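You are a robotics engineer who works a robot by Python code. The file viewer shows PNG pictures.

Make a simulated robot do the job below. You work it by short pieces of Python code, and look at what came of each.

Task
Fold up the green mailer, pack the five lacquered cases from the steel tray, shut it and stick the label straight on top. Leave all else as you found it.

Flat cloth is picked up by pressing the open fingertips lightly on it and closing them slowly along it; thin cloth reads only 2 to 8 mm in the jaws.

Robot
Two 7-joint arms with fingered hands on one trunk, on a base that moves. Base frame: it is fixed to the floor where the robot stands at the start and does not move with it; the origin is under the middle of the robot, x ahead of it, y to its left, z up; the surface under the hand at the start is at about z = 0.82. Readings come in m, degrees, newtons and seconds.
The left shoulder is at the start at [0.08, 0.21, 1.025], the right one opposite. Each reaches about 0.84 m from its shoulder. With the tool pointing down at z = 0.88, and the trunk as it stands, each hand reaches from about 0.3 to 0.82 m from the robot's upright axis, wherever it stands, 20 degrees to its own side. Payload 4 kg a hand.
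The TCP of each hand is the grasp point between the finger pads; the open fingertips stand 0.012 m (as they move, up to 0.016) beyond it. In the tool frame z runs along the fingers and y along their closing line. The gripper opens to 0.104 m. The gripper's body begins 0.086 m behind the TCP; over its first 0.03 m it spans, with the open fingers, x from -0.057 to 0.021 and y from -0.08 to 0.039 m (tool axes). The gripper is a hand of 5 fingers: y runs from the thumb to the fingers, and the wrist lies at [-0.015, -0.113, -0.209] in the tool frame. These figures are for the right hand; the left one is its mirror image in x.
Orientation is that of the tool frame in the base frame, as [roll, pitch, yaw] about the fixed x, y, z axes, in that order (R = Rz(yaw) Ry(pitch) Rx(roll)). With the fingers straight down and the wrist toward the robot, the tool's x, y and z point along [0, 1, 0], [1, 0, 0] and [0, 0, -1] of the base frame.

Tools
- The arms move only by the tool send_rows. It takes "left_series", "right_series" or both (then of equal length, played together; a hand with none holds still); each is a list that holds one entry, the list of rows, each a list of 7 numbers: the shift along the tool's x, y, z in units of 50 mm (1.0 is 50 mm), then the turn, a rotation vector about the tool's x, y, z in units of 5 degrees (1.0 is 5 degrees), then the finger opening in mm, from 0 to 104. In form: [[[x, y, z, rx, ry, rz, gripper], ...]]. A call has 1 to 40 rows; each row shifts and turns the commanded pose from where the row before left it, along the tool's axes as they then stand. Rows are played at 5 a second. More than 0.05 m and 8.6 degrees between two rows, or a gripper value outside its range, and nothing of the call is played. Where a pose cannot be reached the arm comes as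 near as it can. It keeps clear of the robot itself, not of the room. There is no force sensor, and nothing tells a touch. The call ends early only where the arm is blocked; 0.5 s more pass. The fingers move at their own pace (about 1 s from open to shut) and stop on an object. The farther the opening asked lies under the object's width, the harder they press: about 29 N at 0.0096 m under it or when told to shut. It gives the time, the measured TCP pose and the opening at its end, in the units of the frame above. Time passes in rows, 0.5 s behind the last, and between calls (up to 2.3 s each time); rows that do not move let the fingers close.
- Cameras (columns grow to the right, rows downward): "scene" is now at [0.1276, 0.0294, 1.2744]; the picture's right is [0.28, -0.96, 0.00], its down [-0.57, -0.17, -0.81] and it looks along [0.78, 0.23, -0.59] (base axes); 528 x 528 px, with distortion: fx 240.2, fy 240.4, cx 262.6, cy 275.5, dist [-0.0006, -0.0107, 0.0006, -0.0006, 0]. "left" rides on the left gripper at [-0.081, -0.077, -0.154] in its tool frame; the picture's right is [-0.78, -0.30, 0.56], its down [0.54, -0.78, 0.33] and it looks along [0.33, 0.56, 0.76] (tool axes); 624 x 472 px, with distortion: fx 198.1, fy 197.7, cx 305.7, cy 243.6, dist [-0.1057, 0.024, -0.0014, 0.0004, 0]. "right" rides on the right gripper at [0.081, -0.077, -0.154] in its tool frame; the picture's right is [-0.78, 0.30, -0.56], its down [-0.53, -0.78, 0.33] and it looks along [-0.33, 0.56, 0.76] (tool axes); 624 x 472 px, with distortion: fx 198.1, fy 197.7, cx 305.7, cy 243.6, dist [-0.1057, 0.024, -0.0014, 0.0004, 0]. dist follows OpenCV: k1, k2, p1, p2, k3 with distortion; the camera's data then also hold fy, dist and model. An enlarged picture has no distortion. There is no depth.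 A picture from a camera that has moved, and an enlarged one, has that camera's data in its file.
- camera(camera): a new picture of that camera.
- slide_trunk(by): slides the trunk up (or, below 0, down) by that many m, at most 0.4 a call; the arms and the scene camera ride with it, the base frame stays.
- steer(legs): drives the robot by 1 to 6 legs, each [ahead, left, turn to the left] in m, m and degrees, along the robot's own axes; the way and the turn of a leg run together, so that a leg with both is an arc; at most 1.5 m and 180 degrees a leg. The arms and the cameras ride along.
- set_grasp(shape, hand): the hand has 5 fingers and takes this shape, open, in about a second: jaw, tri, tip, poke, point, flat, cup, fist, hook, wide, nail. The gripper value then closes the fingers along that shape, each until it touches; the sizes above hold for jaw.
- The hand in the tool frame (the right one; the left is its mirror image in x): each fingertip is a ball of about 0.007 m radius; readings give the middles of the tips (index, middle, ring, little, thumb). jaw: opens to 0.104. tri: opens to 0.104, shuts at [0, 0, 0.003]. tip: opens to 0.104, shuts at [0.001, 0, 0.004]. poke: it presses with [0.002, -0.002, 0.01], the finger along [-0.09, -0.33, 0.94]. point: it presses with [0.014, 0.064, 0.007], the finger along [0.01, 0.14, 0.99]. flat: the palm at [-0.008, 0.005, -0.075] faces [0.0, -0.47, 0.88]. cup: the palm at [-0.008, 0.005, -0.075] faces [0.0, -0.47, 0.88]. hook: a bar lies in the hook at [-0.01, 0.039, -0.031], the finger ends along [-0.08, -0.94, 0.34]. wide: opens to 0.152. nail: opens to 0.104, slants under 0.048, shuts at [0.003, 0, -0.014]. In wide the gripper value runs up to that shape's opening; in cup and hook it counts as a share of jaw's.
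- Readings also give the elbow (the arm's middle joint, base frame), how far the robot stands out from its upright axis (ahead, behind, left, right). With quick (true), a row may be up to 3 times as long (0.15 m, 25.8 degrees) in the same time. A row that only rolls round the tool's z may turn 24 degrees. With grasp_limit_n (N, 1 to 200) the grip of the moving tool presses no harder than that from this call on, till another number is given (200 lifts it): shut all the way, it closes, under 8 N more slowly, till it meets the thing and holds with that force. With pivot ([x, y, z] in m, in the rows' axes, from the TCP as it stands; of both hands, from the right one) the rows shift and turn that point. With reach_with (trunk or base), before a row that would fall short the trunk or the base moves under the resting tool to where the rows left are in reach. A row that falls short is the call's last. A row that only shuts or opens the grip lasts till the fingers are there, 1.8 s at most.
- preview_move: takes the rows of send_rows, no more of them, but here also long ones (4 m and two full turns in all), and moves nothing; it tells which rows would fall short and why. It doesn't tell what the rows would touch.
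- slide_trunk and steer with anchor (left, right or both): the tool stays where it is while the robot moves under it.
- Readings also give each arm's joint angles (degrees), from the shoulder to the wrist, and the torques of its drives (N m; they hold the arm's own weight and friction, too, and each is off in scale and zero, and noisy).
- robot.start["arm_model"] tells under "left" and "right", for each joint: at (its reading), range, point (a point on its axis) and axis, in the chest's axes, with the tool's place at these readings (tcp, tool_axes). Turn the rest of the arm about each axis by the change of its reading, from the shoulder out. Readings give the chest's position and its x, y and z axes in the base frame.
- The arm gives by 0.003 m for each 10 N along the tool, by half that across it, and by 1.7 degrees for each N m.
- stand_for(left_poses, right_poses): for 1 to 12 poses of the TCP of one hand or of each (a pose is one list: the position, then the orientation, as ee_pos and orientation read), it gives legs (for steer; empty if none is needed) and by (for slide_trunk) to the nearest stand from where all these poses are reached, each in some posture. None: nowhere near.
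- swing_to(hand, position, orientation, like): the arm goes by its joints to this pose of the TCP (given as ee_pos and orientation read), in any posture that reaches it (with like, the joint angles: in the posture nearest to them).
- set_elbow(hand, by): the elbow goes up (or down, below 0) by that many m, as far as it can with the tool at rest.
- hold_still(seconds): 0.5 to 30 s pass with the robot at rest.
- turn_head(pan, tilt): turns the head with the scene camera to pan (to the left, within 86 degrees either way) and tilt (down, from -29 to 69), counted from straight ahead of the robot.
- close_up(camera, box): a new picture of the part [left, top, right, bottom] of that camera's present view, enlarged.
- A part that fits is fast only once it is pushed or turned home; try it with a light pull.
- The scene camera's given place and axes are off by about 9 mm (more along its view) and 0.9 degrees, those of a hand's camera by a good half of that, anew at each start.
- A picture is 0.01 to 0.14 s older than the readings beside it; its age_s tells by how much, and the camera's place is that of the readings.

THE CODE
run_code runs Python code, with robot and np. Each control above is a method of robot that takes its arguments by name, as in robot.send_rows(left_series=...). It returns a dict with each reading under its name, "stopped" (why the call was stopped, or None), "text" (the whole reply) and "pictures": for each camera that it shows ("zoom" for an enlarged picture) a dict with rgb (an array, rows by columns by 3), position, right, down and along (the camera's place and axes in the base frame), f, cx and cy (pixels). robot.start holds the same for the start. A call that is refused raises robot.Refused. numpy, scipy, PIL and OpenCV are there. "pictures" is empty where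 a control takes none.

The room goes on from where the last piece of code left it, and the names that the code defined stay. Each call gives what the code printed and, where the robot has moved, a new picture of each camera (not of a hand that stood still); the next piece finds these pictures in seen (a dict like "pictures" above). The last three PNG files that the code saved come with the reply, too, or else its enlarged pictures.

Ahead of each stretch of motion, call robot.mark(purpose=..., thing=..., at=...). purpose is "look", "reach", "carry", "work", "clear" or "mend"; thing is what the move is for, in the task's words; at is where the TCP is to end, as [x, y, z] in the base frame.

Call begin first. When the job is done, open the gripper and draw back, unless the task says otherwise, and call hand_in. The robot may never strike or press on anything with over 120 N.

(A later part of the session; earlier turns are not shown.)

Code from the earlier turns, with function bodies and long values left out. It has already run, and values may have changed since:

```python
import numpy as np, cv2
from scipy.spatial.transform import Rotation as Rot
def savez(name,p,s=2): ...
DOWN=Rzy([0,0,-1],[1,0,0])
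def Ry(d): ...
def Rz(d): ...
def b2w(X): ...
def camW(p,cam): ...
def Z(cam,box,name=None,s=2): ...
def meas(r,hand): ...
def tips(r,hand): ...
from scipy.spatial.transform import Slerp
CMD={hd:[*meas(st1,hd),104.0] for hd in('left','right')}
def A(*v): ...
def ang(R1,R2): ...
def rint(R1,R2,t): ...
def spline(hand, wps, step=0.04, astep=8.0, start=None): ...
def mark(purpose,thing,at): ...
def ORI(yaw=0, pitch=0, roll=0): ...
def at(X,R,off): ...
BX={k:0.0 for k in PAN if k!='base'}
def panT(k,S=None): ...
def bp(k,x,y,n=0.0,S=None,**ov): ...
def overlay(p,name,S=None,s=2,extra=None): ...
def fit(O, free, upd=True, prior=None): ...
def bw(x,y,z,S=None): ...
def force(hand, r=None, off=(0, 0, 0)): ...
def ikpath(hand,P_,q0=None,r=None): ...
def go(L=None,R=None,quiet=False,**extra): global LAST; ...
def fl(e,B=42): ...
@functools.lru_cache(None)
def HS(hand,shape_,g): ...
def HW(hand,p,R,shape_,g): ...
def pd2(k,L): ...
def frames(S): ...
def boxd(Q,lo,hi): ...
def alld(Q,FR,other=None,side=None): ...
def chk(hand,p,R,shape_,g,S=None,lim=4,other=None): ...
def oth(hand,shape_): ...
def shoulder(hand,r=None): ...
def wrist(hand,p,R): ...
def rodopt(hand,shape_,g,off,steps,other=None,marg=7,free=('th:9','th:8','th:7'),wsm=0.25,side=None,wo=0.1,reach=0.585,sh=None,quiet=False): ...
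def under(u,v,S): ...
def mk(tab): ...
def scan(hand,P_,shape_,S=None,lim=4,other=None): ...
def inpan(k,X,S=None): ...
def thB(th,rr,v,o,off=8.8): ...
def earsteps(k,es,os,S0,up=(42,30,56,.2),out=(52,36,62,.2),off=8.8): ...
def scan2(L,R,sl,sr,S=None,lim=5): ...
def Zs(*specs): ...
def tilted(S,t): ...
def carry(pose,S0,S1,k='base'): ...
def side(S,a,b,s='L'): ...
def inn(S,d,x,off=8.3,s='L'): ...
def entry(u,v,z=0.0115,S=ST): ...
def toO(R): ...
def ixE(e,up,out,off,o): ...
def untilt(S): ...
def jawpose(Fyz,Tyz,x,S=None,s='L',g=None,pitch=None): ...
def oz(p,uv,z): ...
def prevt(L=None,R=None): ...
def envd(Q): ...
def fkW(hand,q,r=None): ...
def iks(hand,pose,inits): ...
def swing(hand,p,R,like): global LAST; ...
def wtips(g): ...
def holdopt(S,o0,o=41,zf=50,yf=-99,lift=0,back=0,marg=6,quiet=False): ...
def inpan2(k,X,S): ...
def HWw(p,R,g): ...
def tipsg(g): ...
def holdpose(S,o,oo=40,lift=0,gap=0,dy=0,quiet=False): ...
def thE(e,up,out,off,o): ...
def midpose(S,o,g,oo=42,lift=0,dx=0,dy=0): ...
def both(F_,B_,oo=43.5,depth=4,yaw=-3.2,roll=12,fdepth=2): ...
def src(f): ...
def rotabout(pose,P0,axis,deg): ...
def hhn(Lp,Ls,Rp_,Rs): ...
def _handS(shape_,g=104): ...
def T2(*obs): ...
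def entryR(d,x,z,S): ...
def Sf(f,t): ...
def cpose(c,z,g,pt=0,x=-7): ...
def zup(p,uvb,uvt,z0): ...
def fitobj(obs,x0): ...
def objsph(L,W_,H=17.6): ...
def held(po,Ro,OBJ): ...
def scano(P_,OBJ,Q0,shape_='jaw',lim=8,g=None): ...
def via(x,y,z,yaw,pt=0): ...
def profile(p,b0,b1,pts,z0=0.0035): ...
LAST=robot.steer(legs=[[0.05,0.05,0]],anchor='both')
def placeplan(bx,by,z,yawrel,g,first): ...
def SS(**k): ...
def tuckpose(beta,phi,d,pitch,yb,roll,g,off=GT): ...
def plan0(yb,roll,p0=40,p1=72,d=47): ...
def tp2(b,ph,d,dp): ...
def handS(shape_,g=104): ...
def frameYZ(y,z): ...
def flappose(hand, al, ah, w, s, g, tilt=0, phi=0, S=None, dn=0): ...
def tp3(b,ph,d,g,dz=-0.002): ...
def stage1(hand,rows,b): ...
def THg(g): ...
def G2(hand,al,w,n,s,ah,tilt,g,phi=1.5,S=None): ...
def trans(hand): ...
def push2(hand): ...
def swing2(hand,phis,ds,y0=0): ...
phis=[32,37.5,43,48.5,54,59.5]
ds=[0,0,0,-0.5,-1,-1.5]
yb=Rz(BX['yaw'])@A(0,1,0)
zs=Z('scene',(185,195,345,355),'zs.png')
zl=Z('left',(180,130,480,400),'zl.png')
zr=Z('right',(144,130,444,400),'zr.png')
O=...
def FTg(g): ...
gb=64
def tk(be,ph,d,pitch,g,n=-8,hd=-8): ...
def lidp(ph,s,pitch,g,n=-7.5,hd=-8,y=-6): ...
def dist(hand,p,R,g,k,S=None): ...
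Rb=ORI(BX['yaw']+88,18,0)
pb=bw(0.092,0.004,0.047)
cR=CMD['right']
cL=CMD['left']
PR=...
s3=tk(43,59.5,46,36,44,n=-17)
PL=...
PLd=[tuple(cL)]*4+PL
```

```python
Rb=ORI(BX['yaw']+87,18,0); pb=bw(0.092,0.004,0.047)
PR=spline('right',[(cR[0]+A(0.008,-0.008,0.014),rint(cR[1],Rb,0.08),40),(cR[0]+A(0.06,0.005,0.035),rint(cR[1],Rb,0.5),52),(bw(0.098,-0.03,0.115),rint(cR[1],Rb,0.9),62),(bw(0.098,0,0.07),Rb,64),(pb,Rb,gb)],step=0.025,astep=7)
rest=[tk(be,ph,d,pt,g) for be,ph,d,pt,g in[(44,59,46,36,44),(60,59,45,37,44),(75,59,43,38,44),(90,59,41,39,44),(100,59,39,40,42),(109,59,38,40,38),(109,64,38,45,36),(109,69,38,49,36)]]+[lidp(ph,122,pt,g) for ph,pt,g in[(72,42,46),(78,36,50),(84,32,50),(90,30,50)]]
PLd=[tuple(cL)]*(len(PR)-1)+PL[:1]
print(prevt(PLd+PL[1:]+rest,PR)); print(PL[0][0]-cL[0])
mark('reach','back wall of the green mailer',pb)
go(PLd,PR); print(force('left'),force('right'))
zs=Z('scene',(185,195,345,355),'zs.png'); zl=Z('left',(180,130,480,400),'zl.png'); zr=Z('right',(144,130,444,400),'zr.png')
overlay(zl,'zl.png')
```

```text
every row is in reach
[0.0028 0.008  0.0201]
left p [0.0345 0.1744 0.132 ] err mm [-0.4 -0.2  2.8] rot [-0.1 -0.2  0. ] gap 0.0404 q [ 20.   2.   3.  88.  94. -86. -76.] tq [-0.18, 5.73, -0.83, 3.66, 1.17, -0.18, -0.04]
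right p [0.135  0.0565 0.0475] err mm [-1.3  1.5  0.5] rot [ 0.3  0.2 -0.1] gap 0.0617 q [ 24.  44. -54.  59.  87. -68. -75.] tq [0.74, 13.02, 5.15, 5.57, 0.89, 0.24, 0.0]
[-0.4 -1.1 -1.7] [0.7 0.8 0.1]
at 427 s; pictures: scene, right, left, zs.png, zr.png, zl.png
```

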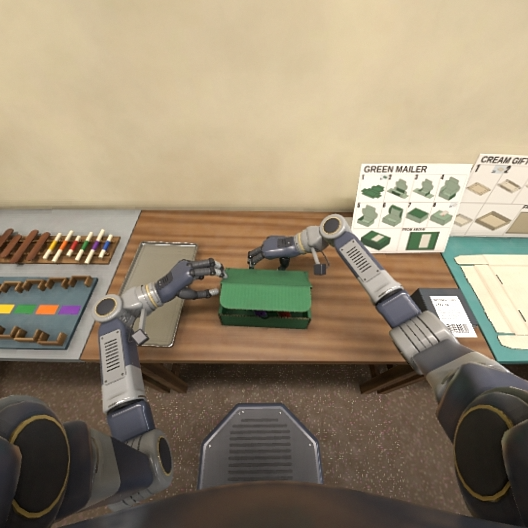

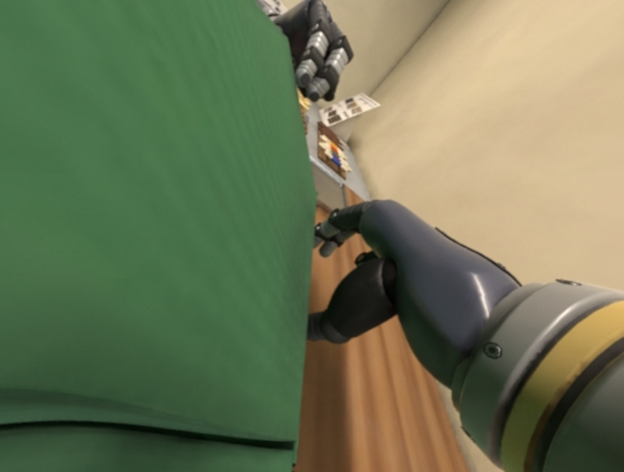

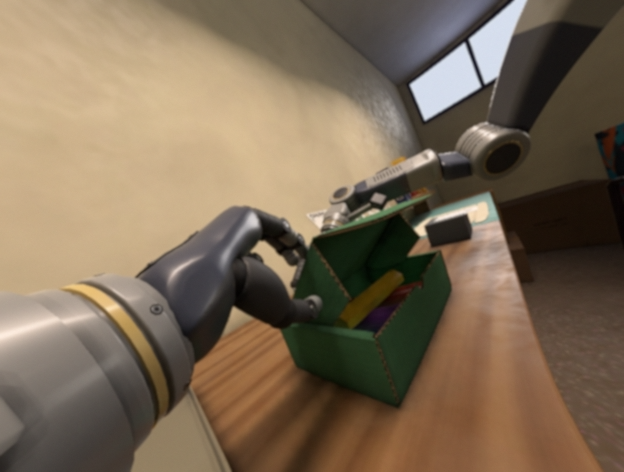

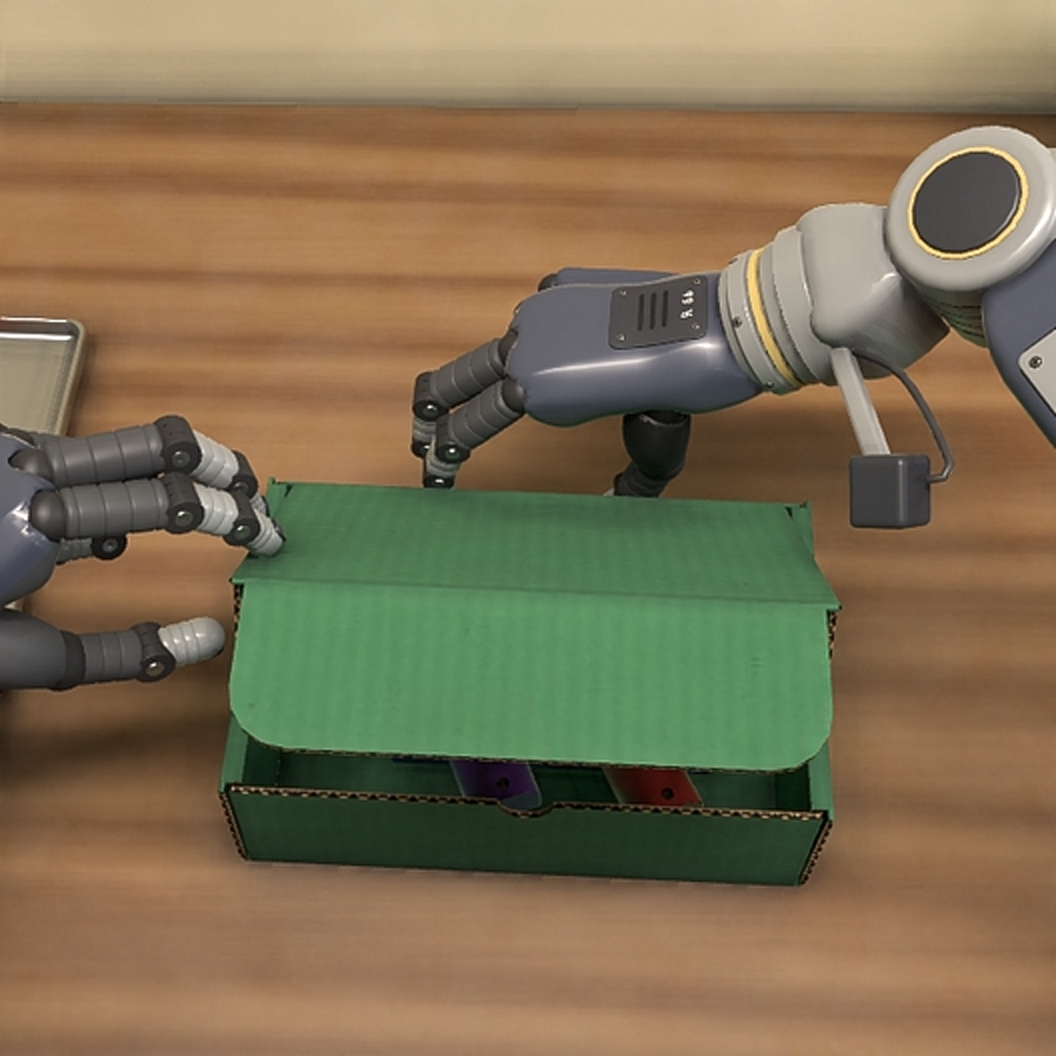

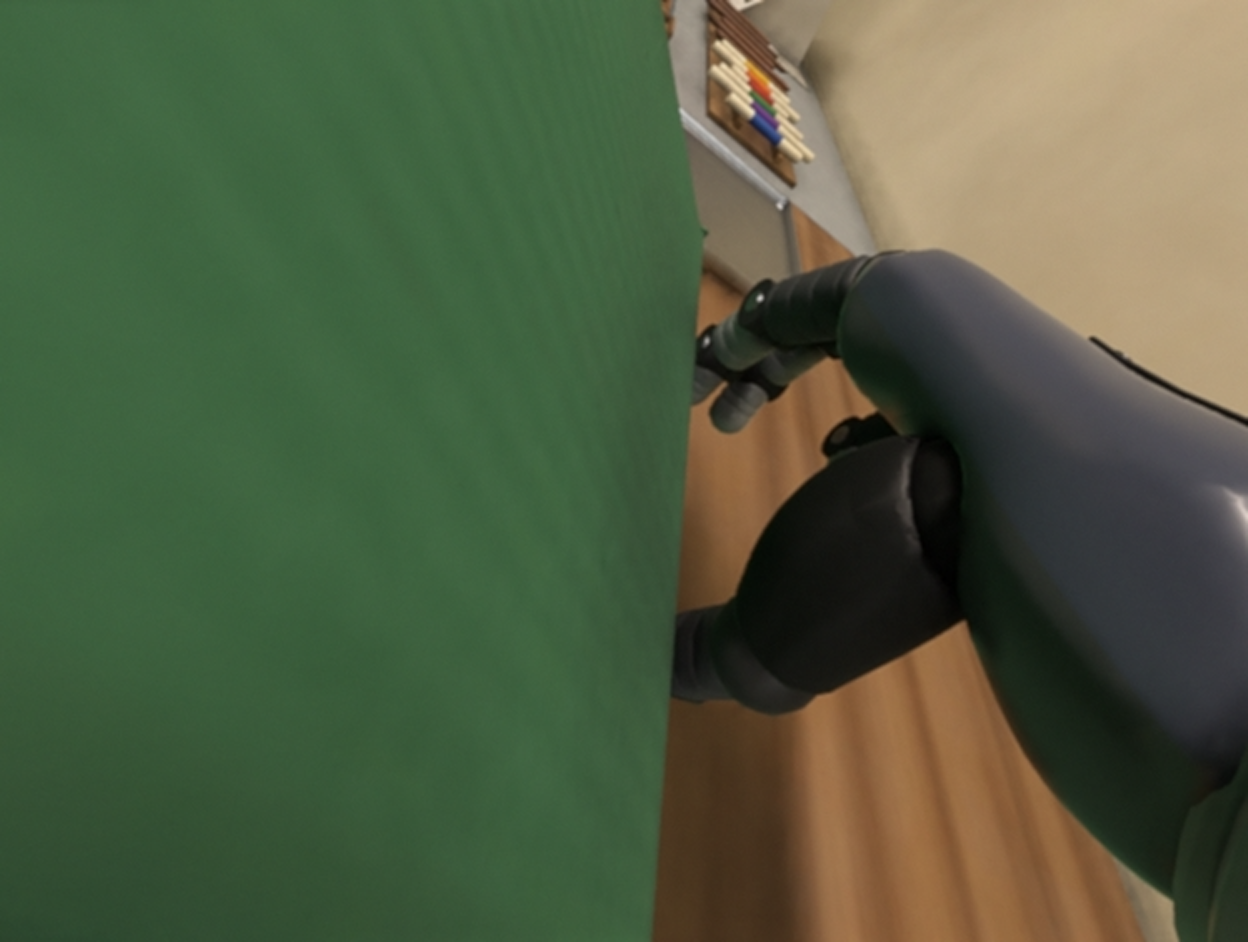

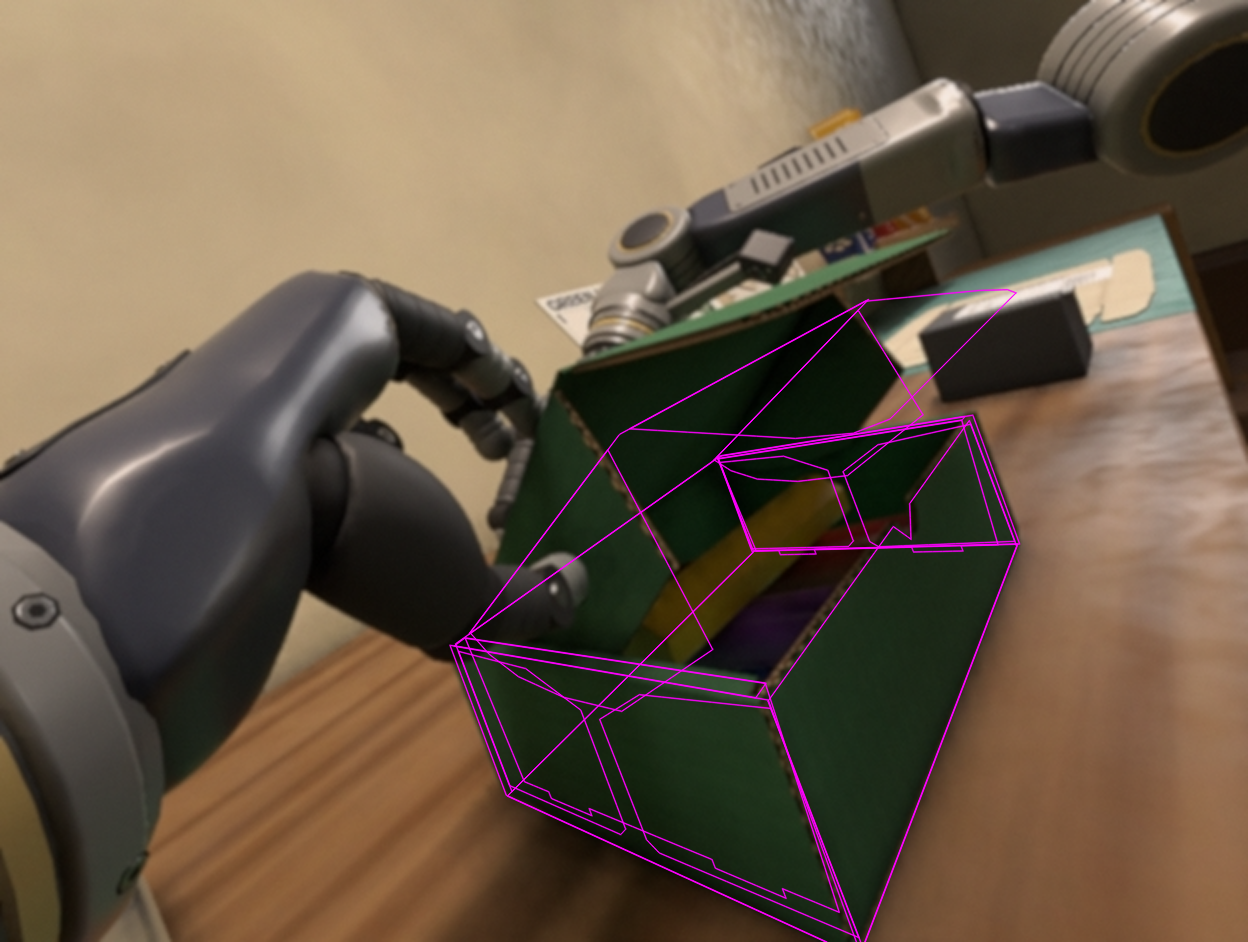

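```python
O=[(zs,(246,858),'base',(-74.7,117.7)),(zs,(800,884),'base',(-74.7,-117.7)),(zs,(230,789),'F',(-143,115)),(zs,(824,815),'F',(-143,-115)),(zs,(231,580),'lid',(289.5,107.5)),(zs,(842,607),'lid',(289.5,-107.5)),(zs,(400,754),'tuck',(353.5,50),(353.5,0)),(zs,(700,767),'tuck',(353.5,-50),(353.5,0)),(zs,(272,480),'B',(144.5,115)),(zs,(806,503),'B',(144.5,-115)),
   (zl,(558,374),'lid',(289.5,107.5)),(zl,(678,570),'dL',(261.5,167)),(zl,(903,371),'dR',(261.5,-167))]
BX.update(lid=50)
fit(O,['x','y','yaw','lid','tuck','dL','dR'],upd=True)
T_=tips(LAST,'left'); print(inpan('lid',T_[0])-A(144.5,0,0),inpan('lid',T_[1])-A(144.5,0,0))
print(bp('dL',206,167),bp('dR',206,-167))
zl=Z('left',(260,200,420,360),'zl.png'); z2=Z('left',(370,190,470,290),'zr.png'); z3=Z('scene',(205,255,255,305),'zs.png')
```

```text
{'x': 44.9, 'y': 56.0, 'yaw': -3.4, 'lid': 49.7, 'tuck': 41.9, 'dL': 92.3, 'dR': 82.9} res mm [1.  0.5 0.7 0.6 0.4 0.6 0.  0.  2.8 2.8 1.7 0.4 0.4]
[119.5  99.4  -7. ] [105.  107.5 -14. ]
[0.0403 0.1616 0.0659] [ 0.0274 -0.058   0.0662]
at 427 s; pictures: zl.png, zr.png, zs.png
```

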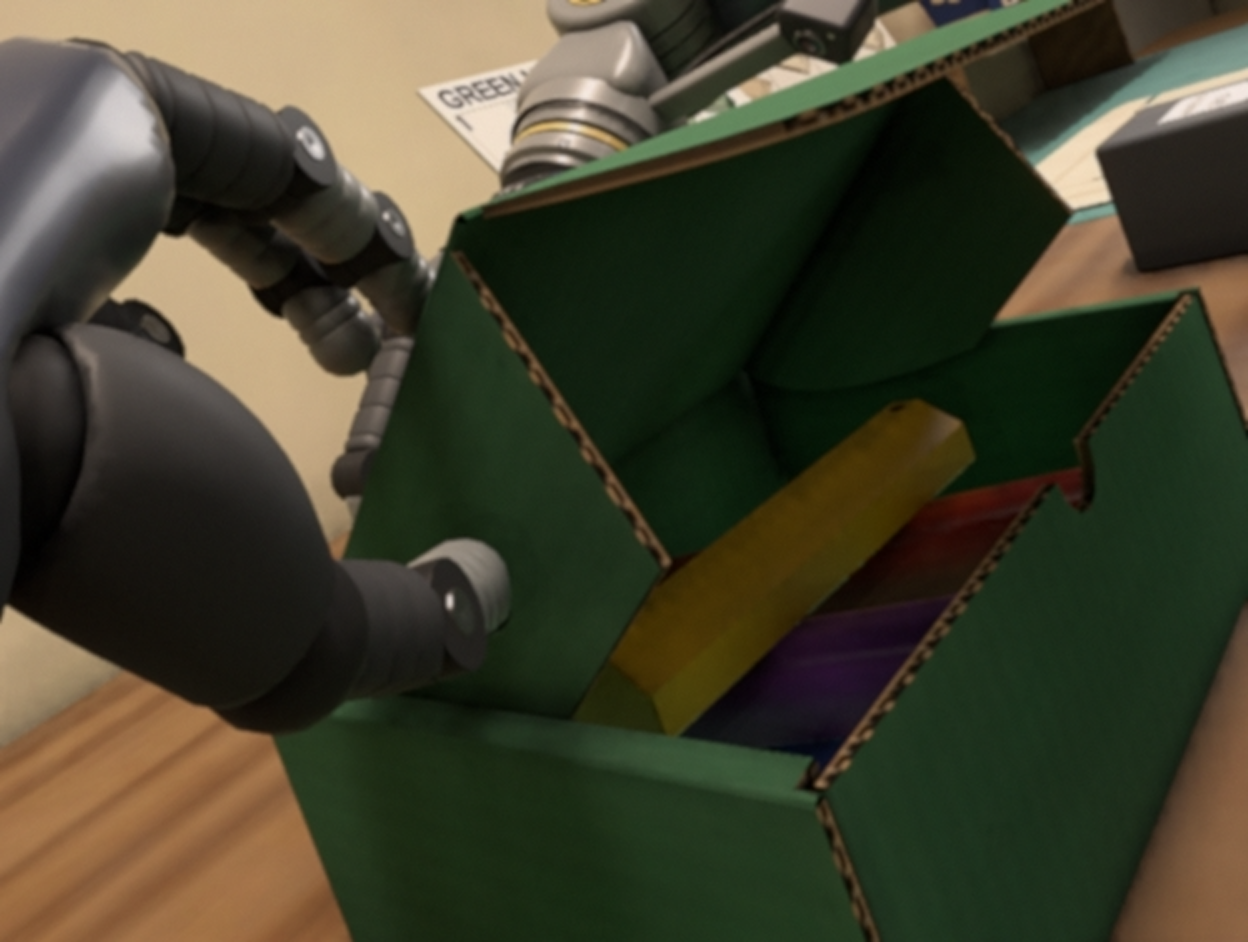

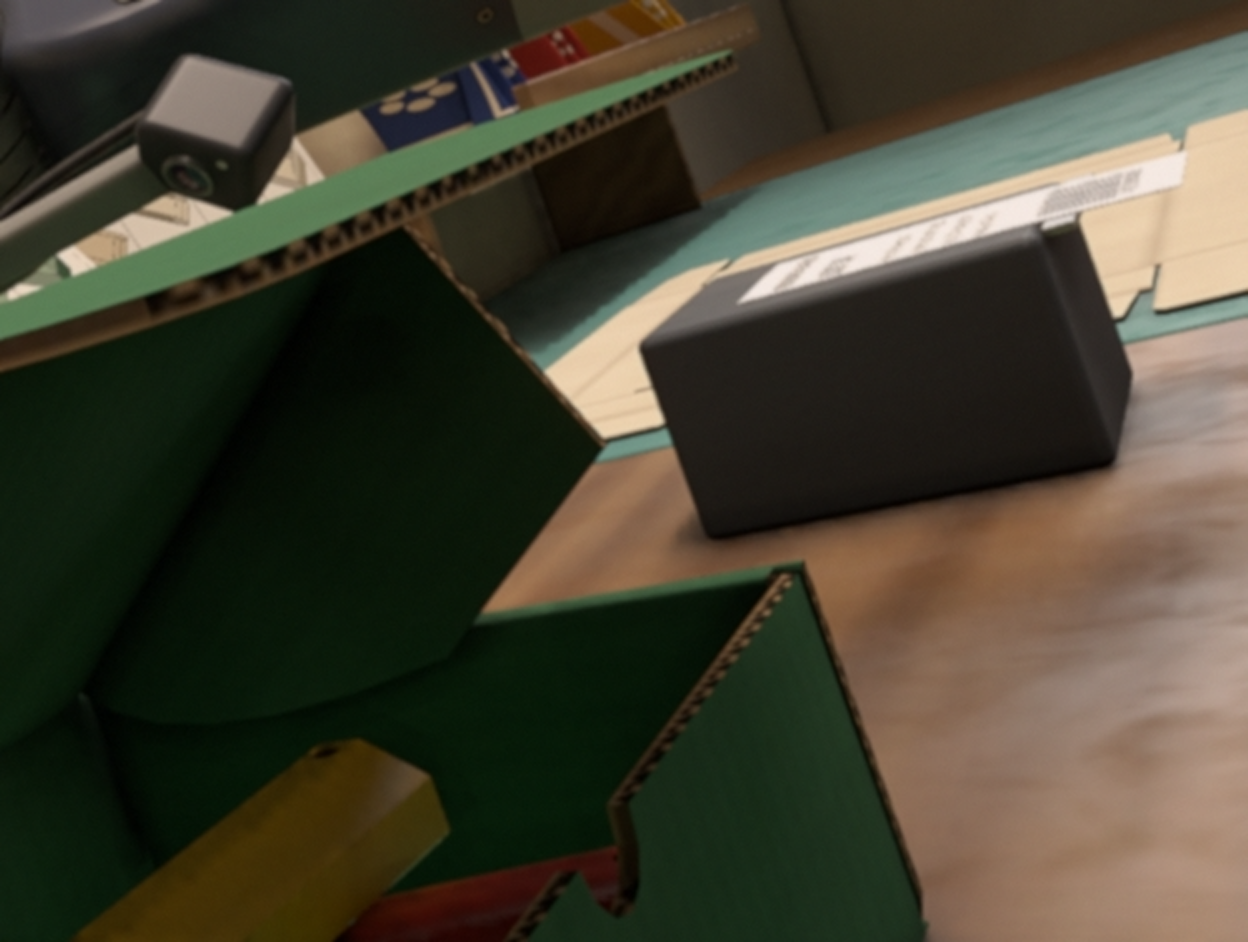

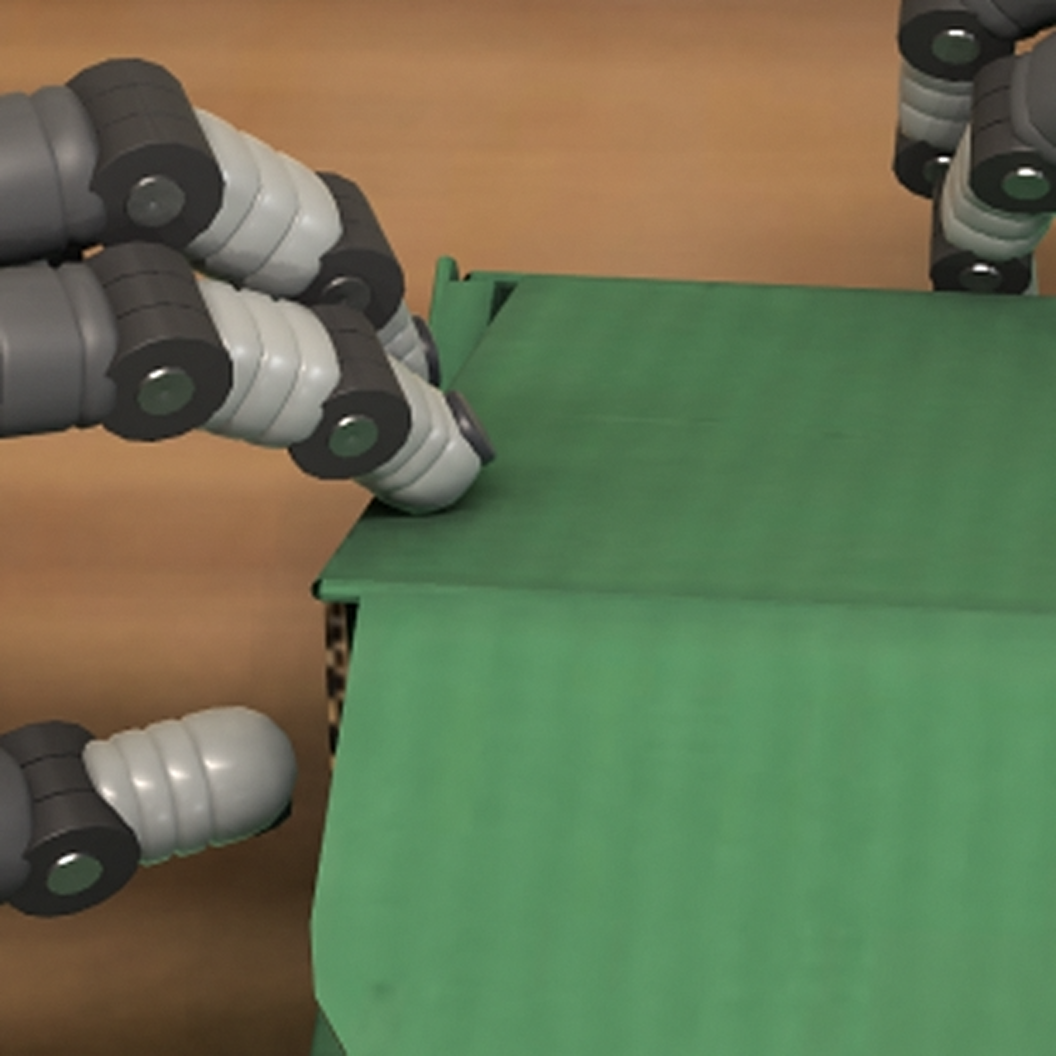

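```python
BX.update(dL=89,dR=89)
def OT(hd,pitch,tilt): # tool y at heading hd (to the box) raised by pitch; fingers leaning in from the left by tilt from straight down
    return Rz(BX['yaw']+hd)@Ry(-pitch)@DOWN@Ry(-tilt)
print(OT(0,0,30).round(2))
IXt=lambda g:A(-0.0087,(g/2+6.5)/1000,0.004); MIt=lambda g:A(0.0085,(g/2+6.5)/1000,0.0035)
def onlid(ph,s,y,R,g,n=-7.3):
    S=SS(lid=ph); p=at(bp('lid',144.5+s,y,n,S=S),R,FTg(g)); Rl,_=panT('lid',S)
    nn=max(inpan('lid',p+R@o,S)[2] for o in(IXt(g),MIt(g))); return (p+Rl[:,2]*(n-nn)/1000,R,g)
pm,Rm=meas(LAST,'left'); print(inpan('lid',pm+Rm@FTg(40))-A(144.5,0,0))
def keypath(K,step=7.0):
    # K: (phi,s,y,R,g); dense rows that keep the lower fingertip on the lid
    d=[max(ang(K[i][3],K[i+1][3])/step,np.hypot(K[i][1]-K[i+1][1],K[i][2]-K[i+1][2])/15,abs(K[i][0]-K[i+1][0])/4) for i in range(len(K)-1)]
    T=np.concatenate([[0],np.cumsum(d)]); n=int(np.ceil(T[-1])); sl=Slerp(T,Rot.from_matrix([k[3] for k in K])); out=[];ph_=[]
    for t in np.minimum(np.arange(1,n+1)/n*T[-1],T[-1]):
        v=[np.interp(t,T,[k[j] for k in K]) for j in(0,1,2,4)]; out.append(onlid(v[0],v[1],v[2],sl(t).as_matrix(),v[3])); ph_.append(v[0])
    return out,ph_
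Rc=CMD['left'][1]
for hd1,p1_,t1,hd2,p2_,t2 in[(-55,5,30,-25,-8,25)]:
    K=[(50.5,112,102,Rc,40),(57,112,95,rint(Rc,OT(hd1,p1_,t1),0.25),42),(57,120,90,OT(hd1,p1_-13,t1),48),(57,132,30,OT(hd2,p2_,t2),48)]
    PL,ph_=keypath(K); print(len(PL),prevt(PL)); 
    for w,ph,q in zip(PL,ph_,ikpath('left',PL)):
        S=SS(lid=ph,tuck=42); print(w[0].round(3),wrist('left',*w[:2]).round(2),inpan('tuck',w[0]+w[1]@THg(w[2]),S)-A(289.5,0,0),chk('left',w[0],w[1],'tri',w[2],S,5),q[0])
```

```text
[[ 0.05  1.   -0.03]
 [ 0.86 -0.06 -0.5 ]
 [-0.5   0.   -0.87]]
[112.  104.2 -10.6]
14 every row is in reach
[0.027 0.171 0.128] [-0.05  0.39  0.17] [  0.  124.5  51.5] f0:9-lid -0 [ 21.   3.   2.  91.  88. -88. -70.]
[0.022 0.17  0.124] [-0.04  0.39  0.19] [  4.6 125.5  46. ] f0:9-lid -0 [ 22.   5.  -1.  93.  82. -90. -64.]
[0.02  0.171 0.127] [-0.03  0.39  0.21] [  7.2 128.8  40.6] f0:9-lid -0 [ 25.   8.  -5.  95.  77. -92. -57.]
[0.018 0.173 0.13 ] [-0.02  0.38  0.24] [  9.3 131.8  34.7] f0:9-lid -0 [ 29.  11. -12.  97.  72. -94. -50.]
[0.016 0.173 0.134] [-0.01  0.37  0.26] [ 10.8 134.4  28.3] f0:9-lid -0 [ 34.  16. -21.  97.  70. -96. -42.]
[0.015 0.174 0.137] [0.01 0.36 0.28] [ 11.6 136.6  21.7] f0:9-lid -0 [ 41.  21. -34.  97.  70. -96. -35.]
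[0.014 0.174 0.141] [0.02 0.35 0.3 ] [ 11.8 138.4  14.8] f1:9-lid -0 [ 48.  30. -49.  96.  74. -93. -27.]
[0.014 0.174 0.144] [0.04 0.34 0.32] [ 11.3 139.7   7.7] f1:9-lid -1 [ 51.  42. -62.  93.  81. -88. -19.]
[0.014 0.174 0.148] [0.06 0.32 0.33] [ 10.1 140.4   0.4] f1:9-lid -1 [ 50.  53. -71.  91.  89. -85. -14.]
[0.011 0.168 0.151] [0.06 0.31 0.34] [ 12.  133.4  -5.3] f1:9-lid -1 [ 49.  59. -76.  91.  92. -81.  -8.]
[0.005 0.152 0.153] [0.03 0.29 0.34] [ 19.3 115.   -8.5] f1:9-lid -1 [ 51.  59. -80.  98.  88. -75.   3.]
[-0.001  0.136  0.155] [0.01 0.27 0.35] [ 26.1  96.  -11.3] f1:9-lid -1 th:9-tuck 3 [ 52.  59. -82. 103.  82. -71.  14.]
[-0.006  0.12   0.157] [-0.02  0.26  0.35] [ 32.1  76.4 -13.9] f1:9-lid -1 [ 52.  59. -85. 109.  74. -68.  27.]
[-0.011  0.104  0.158] [-0.04  0.23  0.36] [ 37.5  56.4 -16.3] f1:9-lid -1 [ 50.  59. -87. 113.  65. -68.  41.]
at 427 s; pictures: scene
```

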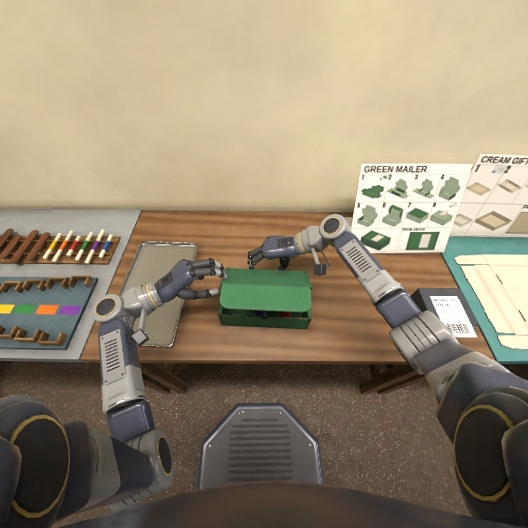

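```python
from scipy.optimize import brentq
K=[(50.5,112,102,Rc,40),(57,112,94,rint(Rc,OT(-55,0,30),0.25),42),(57,122,88,OT(-55,-14,30),48),(57,132,4,OT(-22,-6,22),48)]
PL,ph_=keypath(K)
for w,ph in list(zip(PL,ph_))[8:]:
    S=SS(lid=ph,tuck=42); print(w[0].round(3),inpan('tuck',w[0]+w[1]@THg(w[2]),S)-A(289.5,0,0),chk('left',w[0],w[1],'tri',w[2],S,5,oth('right','tri')))
def both(be,ph,d,hd,tilt,g,gap,y=24):
    S=SS(lid=ph,tuck=be)
    def mk(pt): R=OT(hd,pt,tilt); return (at(bp('tuck',289.5+d,y,-7.8,S=S),R,THg(g)),R,g)
    def f(pt):
        w=mk(pt); Q=HW('left',w[0],w[1],'tri',g); N=HS('left','tri',int(round(g)))[1]; m=np.array([n[:2] in('f0','f1') for n in N])
        D=alld(Q[m],{k:panT(k,S) for k in('lid','tuck')},side={'lid':-1,'tuck':-1}); return min(D['lid'].min(),D['tuck'].min())-gap
    pt=70
    while f(pt)>0: pt-=2
    pt=brentq(f,pt,pt+2); return mk(pt),pt
PA=[]
for be,ph,d,hd,tilt,g,gap in[(47,57,42,-21,20,46,1),(55,57,42,-20,18,44,2),(64,57,41,-19,16,42,3),(73,57,40,-18,14,41,3),(82,57,40,-17,12,40,3),(91,57,39,-16,10,39,3),(100,57,38,-15,8,38,2),(109,57,38,-14,6,38,0)]:
    w,pt=both(be,ph,d,hd,tilt,g,gap); PA.append(w); S=SS(lid=ph,tuck=be)
    print(be,round(pt),w[0].round(3),inpan('lid',w[0]+w[1]@FTg(g),S)-A(144.5,0,0),chk('left',w[0],w[1],'tri',g,S,5,oth('right','tri')),wrist('left',*w[:2]).round(2))
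PB=[carry(PA[-1],SS(lid=57),SS(lid=ph),'lid') for ph in(63,69)]
print(len(PL),prevt(PL+PA+PB),[ang(a[1],b[1]).round(1) for a,b in zip(PL[-1:]+PA,PA)]); print(ikpath('left',PL+PA+PB)[-3:])
```

```text
[0.012 0.172 0.15 ] [ 11.2 137.8  -1.9] f1:9-lid -1
[0.012 0.172 0.154] [  9.3 137.6  -9.6] f1:9-lid -1
[0.009 0.159 0.155] [ 13.5 124.  -12.3] f1:9-lid -1
[0.004 0.143 0.156] [ 19.7 105.5 -13.1] f1:9-lid -1
[-0.001  0.127  0.156] [ 25.4  86.6 -13.8] f1:9-lid -1
[-0.006  0.11   0.156] [ 30.7  67.2 -14.1] f1:9-lid -1
[-0.01   0.093  0.157] [ 35.4  47.5 -14.3] f1:9-lid -1
[-0.014  0.076  0.157] [ 39.6  27.6 -14.4] f1:9-lid -1
47 7 [-0.017  0.074  0.154] [136.1   2.1 -10. ] f1:9-lid 1 th:9-tuck -1 [-0.11  0.21  0.33]
55 16 [-0.018  0.075  0.152] [138.9   4.3 -10.6] f1:9-lid 2 th:9-tuck -1 [-0.13  0.21  0.31]
64 24 [-0.017  0.076  0.149] [140.8   6.8 -11.2] f0:9-lid 3 th:9-tuck -1 [-0.16  0.21  0.28]
73 31 [-0.016  0.077  0.147] [140.9   8.9 -11.6] f0:9-lid 3 th:9-tuck -1 [-0.18  0.21  0.26]
82 41 [-0.015  0.079  0.144] [143.1  11.4 -11.8] f0:9-lid 3 th:9-tuck -1 [-0.2   0.21  0.22]
91 48 [-0.013  0.08   0.142] [143.1  13.6 -12.1] f0:9-lid 3 th:9-tuck -1 [-0.21  0.2   0.2 ]
100 46 [-0.007  0.079  0.139] [135.3  14.1 -11.1] f0:9-lid 2 th:9-tuck -1 [-0.21  0.19  0.2 ]
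109 51 [-0.004  0.08   0.137] [133.8  15.7 -12.5] f0:9-lid 3 th:9-tuck -1 [-0.21  0.18  0.18]
16 every row is in reach [np.float64(13.6), np.float64(8.6), np.float64(9.0), np.float64(7.5), np.float64(9.6), np.float64(7.5), np.float64(3.4), np.float64(6.2)]
[(array([  55.,   48., -143.,  115.,  -66.,  -69.,  108.]), np.float64(0.0), np.float64(0.0)), (array([  46.,   50., -147.,  109.,  -72.,  -81.,  116.]), np.float64(0.001), np.float64(0.1)), (array([  37.,   49., -147.,  102.,  -74.,  -90.,  119.]), np.float64(0.017), np.float64(2.3))]
at 427 s; pictures: scene
```

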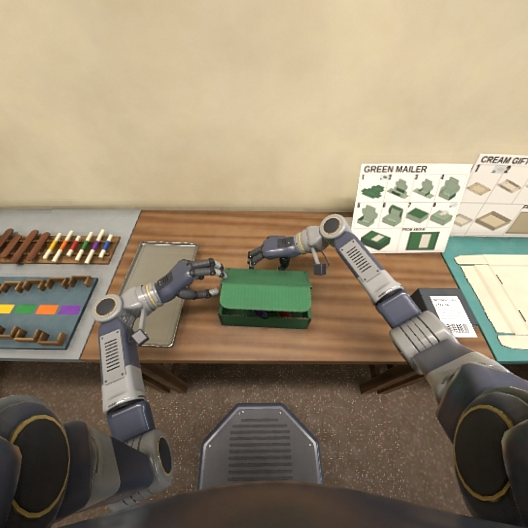

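```python
mark('reach','tuck flap of the green mailer',PL[-1][0])
go(PL); print(force('left'),b2w(np.array(LAST['left_elbow'])).round(3))
zs=Z('scene',(205,250,325,350),'zs.png'); zl=Z('left',(180,130,480,400),'zl.png')
overlay(zl,'ov.png',S=SS(lid=57,tuck=42))
```

```text
left p [-0.0159  0.0775  0.1612] err mm [-2.1  1.1  4.1] rot [-0.3 -0.3 -0.3] gap 0.0476 q [ 17.  22. -40. 117.  32. -97.  22.] tq [0.26, 6.81, 0.17, 2.69, 0.02, 0.94, -0.01]
[ 1.4 -0.7 -1.6] [-0.231  0.324  0.144]
at 431 s; pictures: scene, left, zs.png, zl.png, ov.png
```

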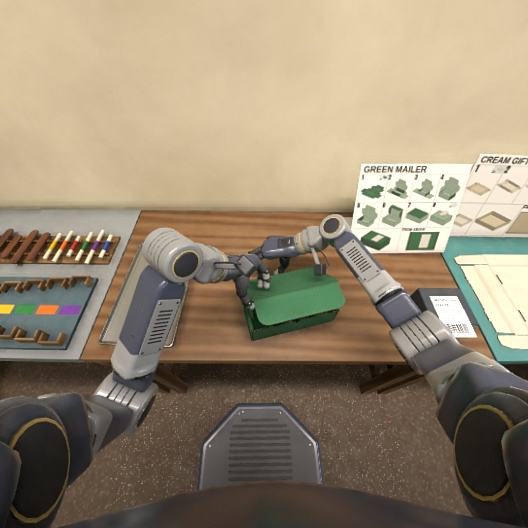

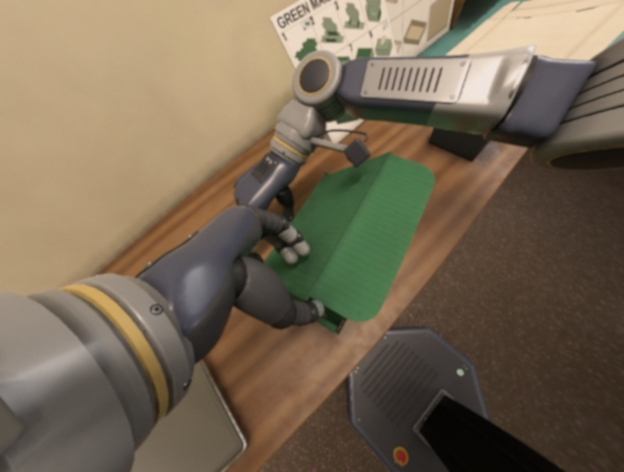

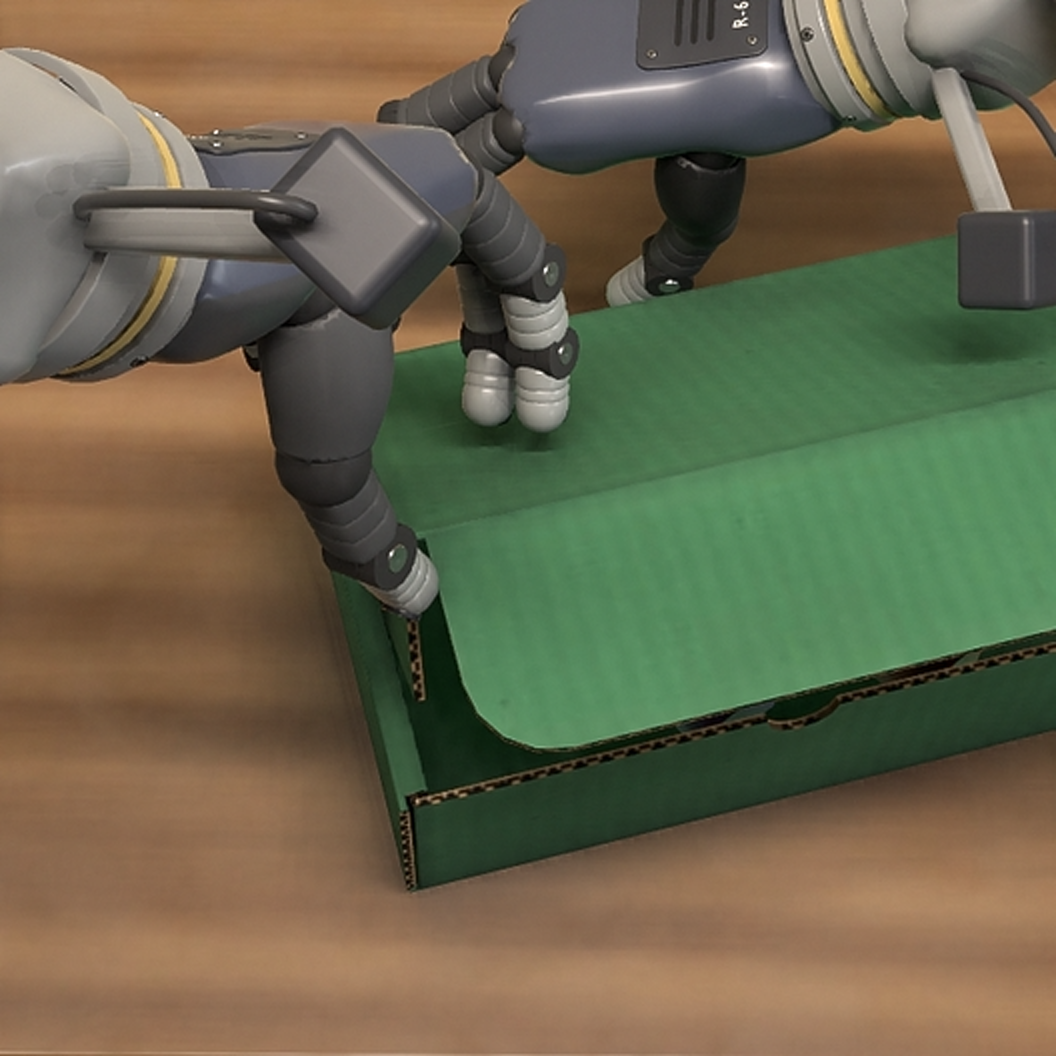

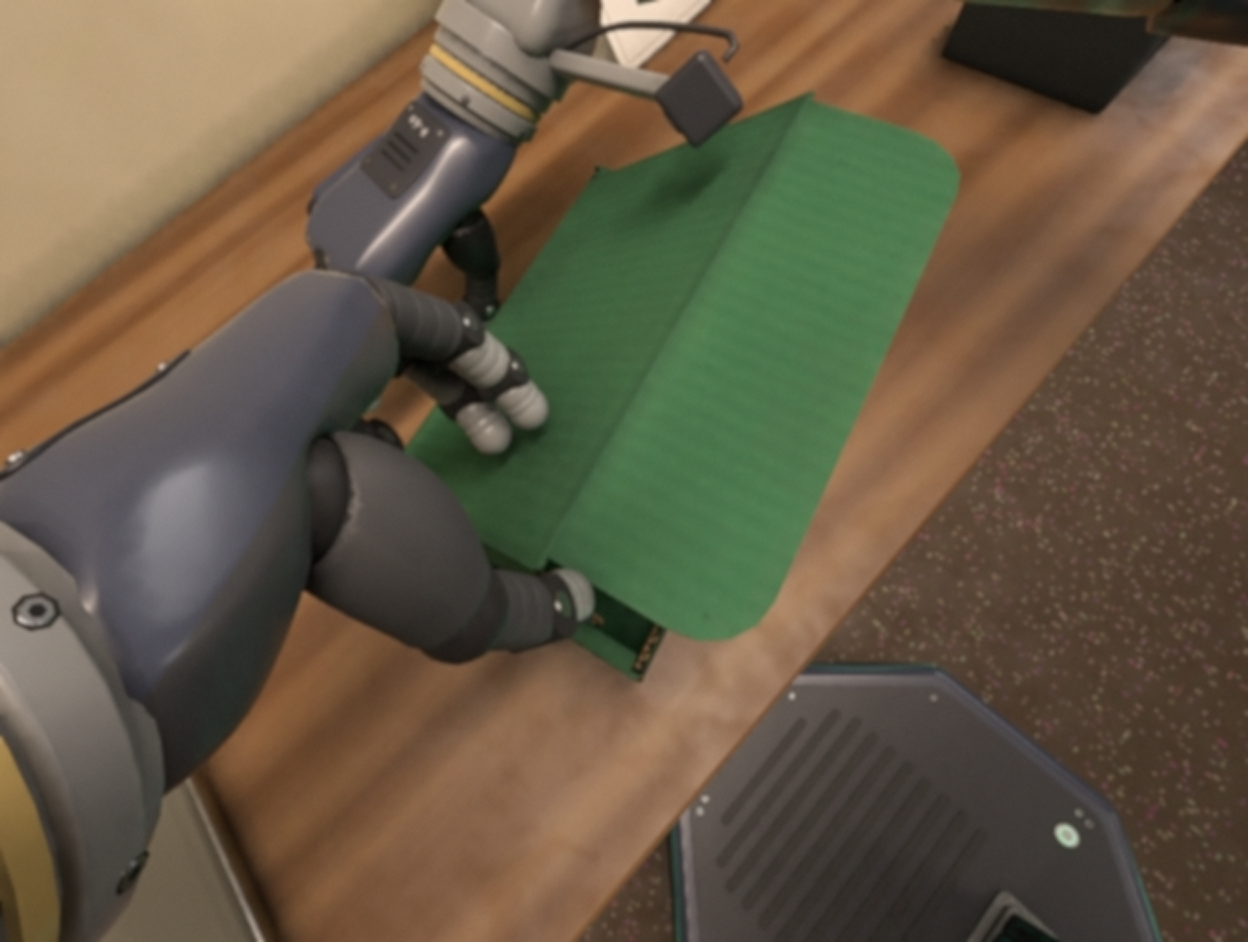

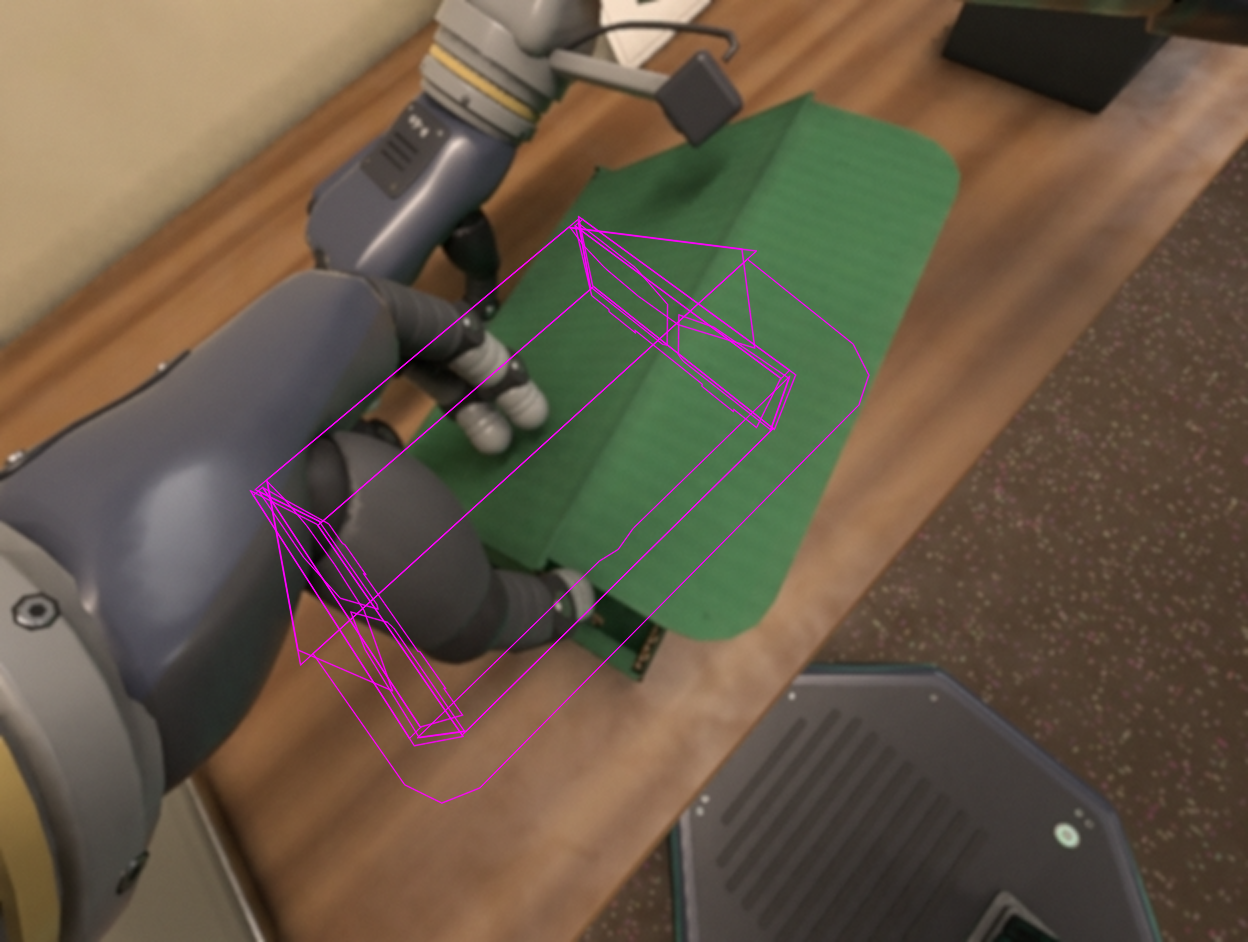

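```python
zs2=Z('scene',(235,245,355,355),'zs.png'); zr=camW(robot.camera(camera='right')['pictures']['right'],'right'); savez('zr.png',zr,2)
```

```text
at 431 s; pictures: zs.png, zr.png
```

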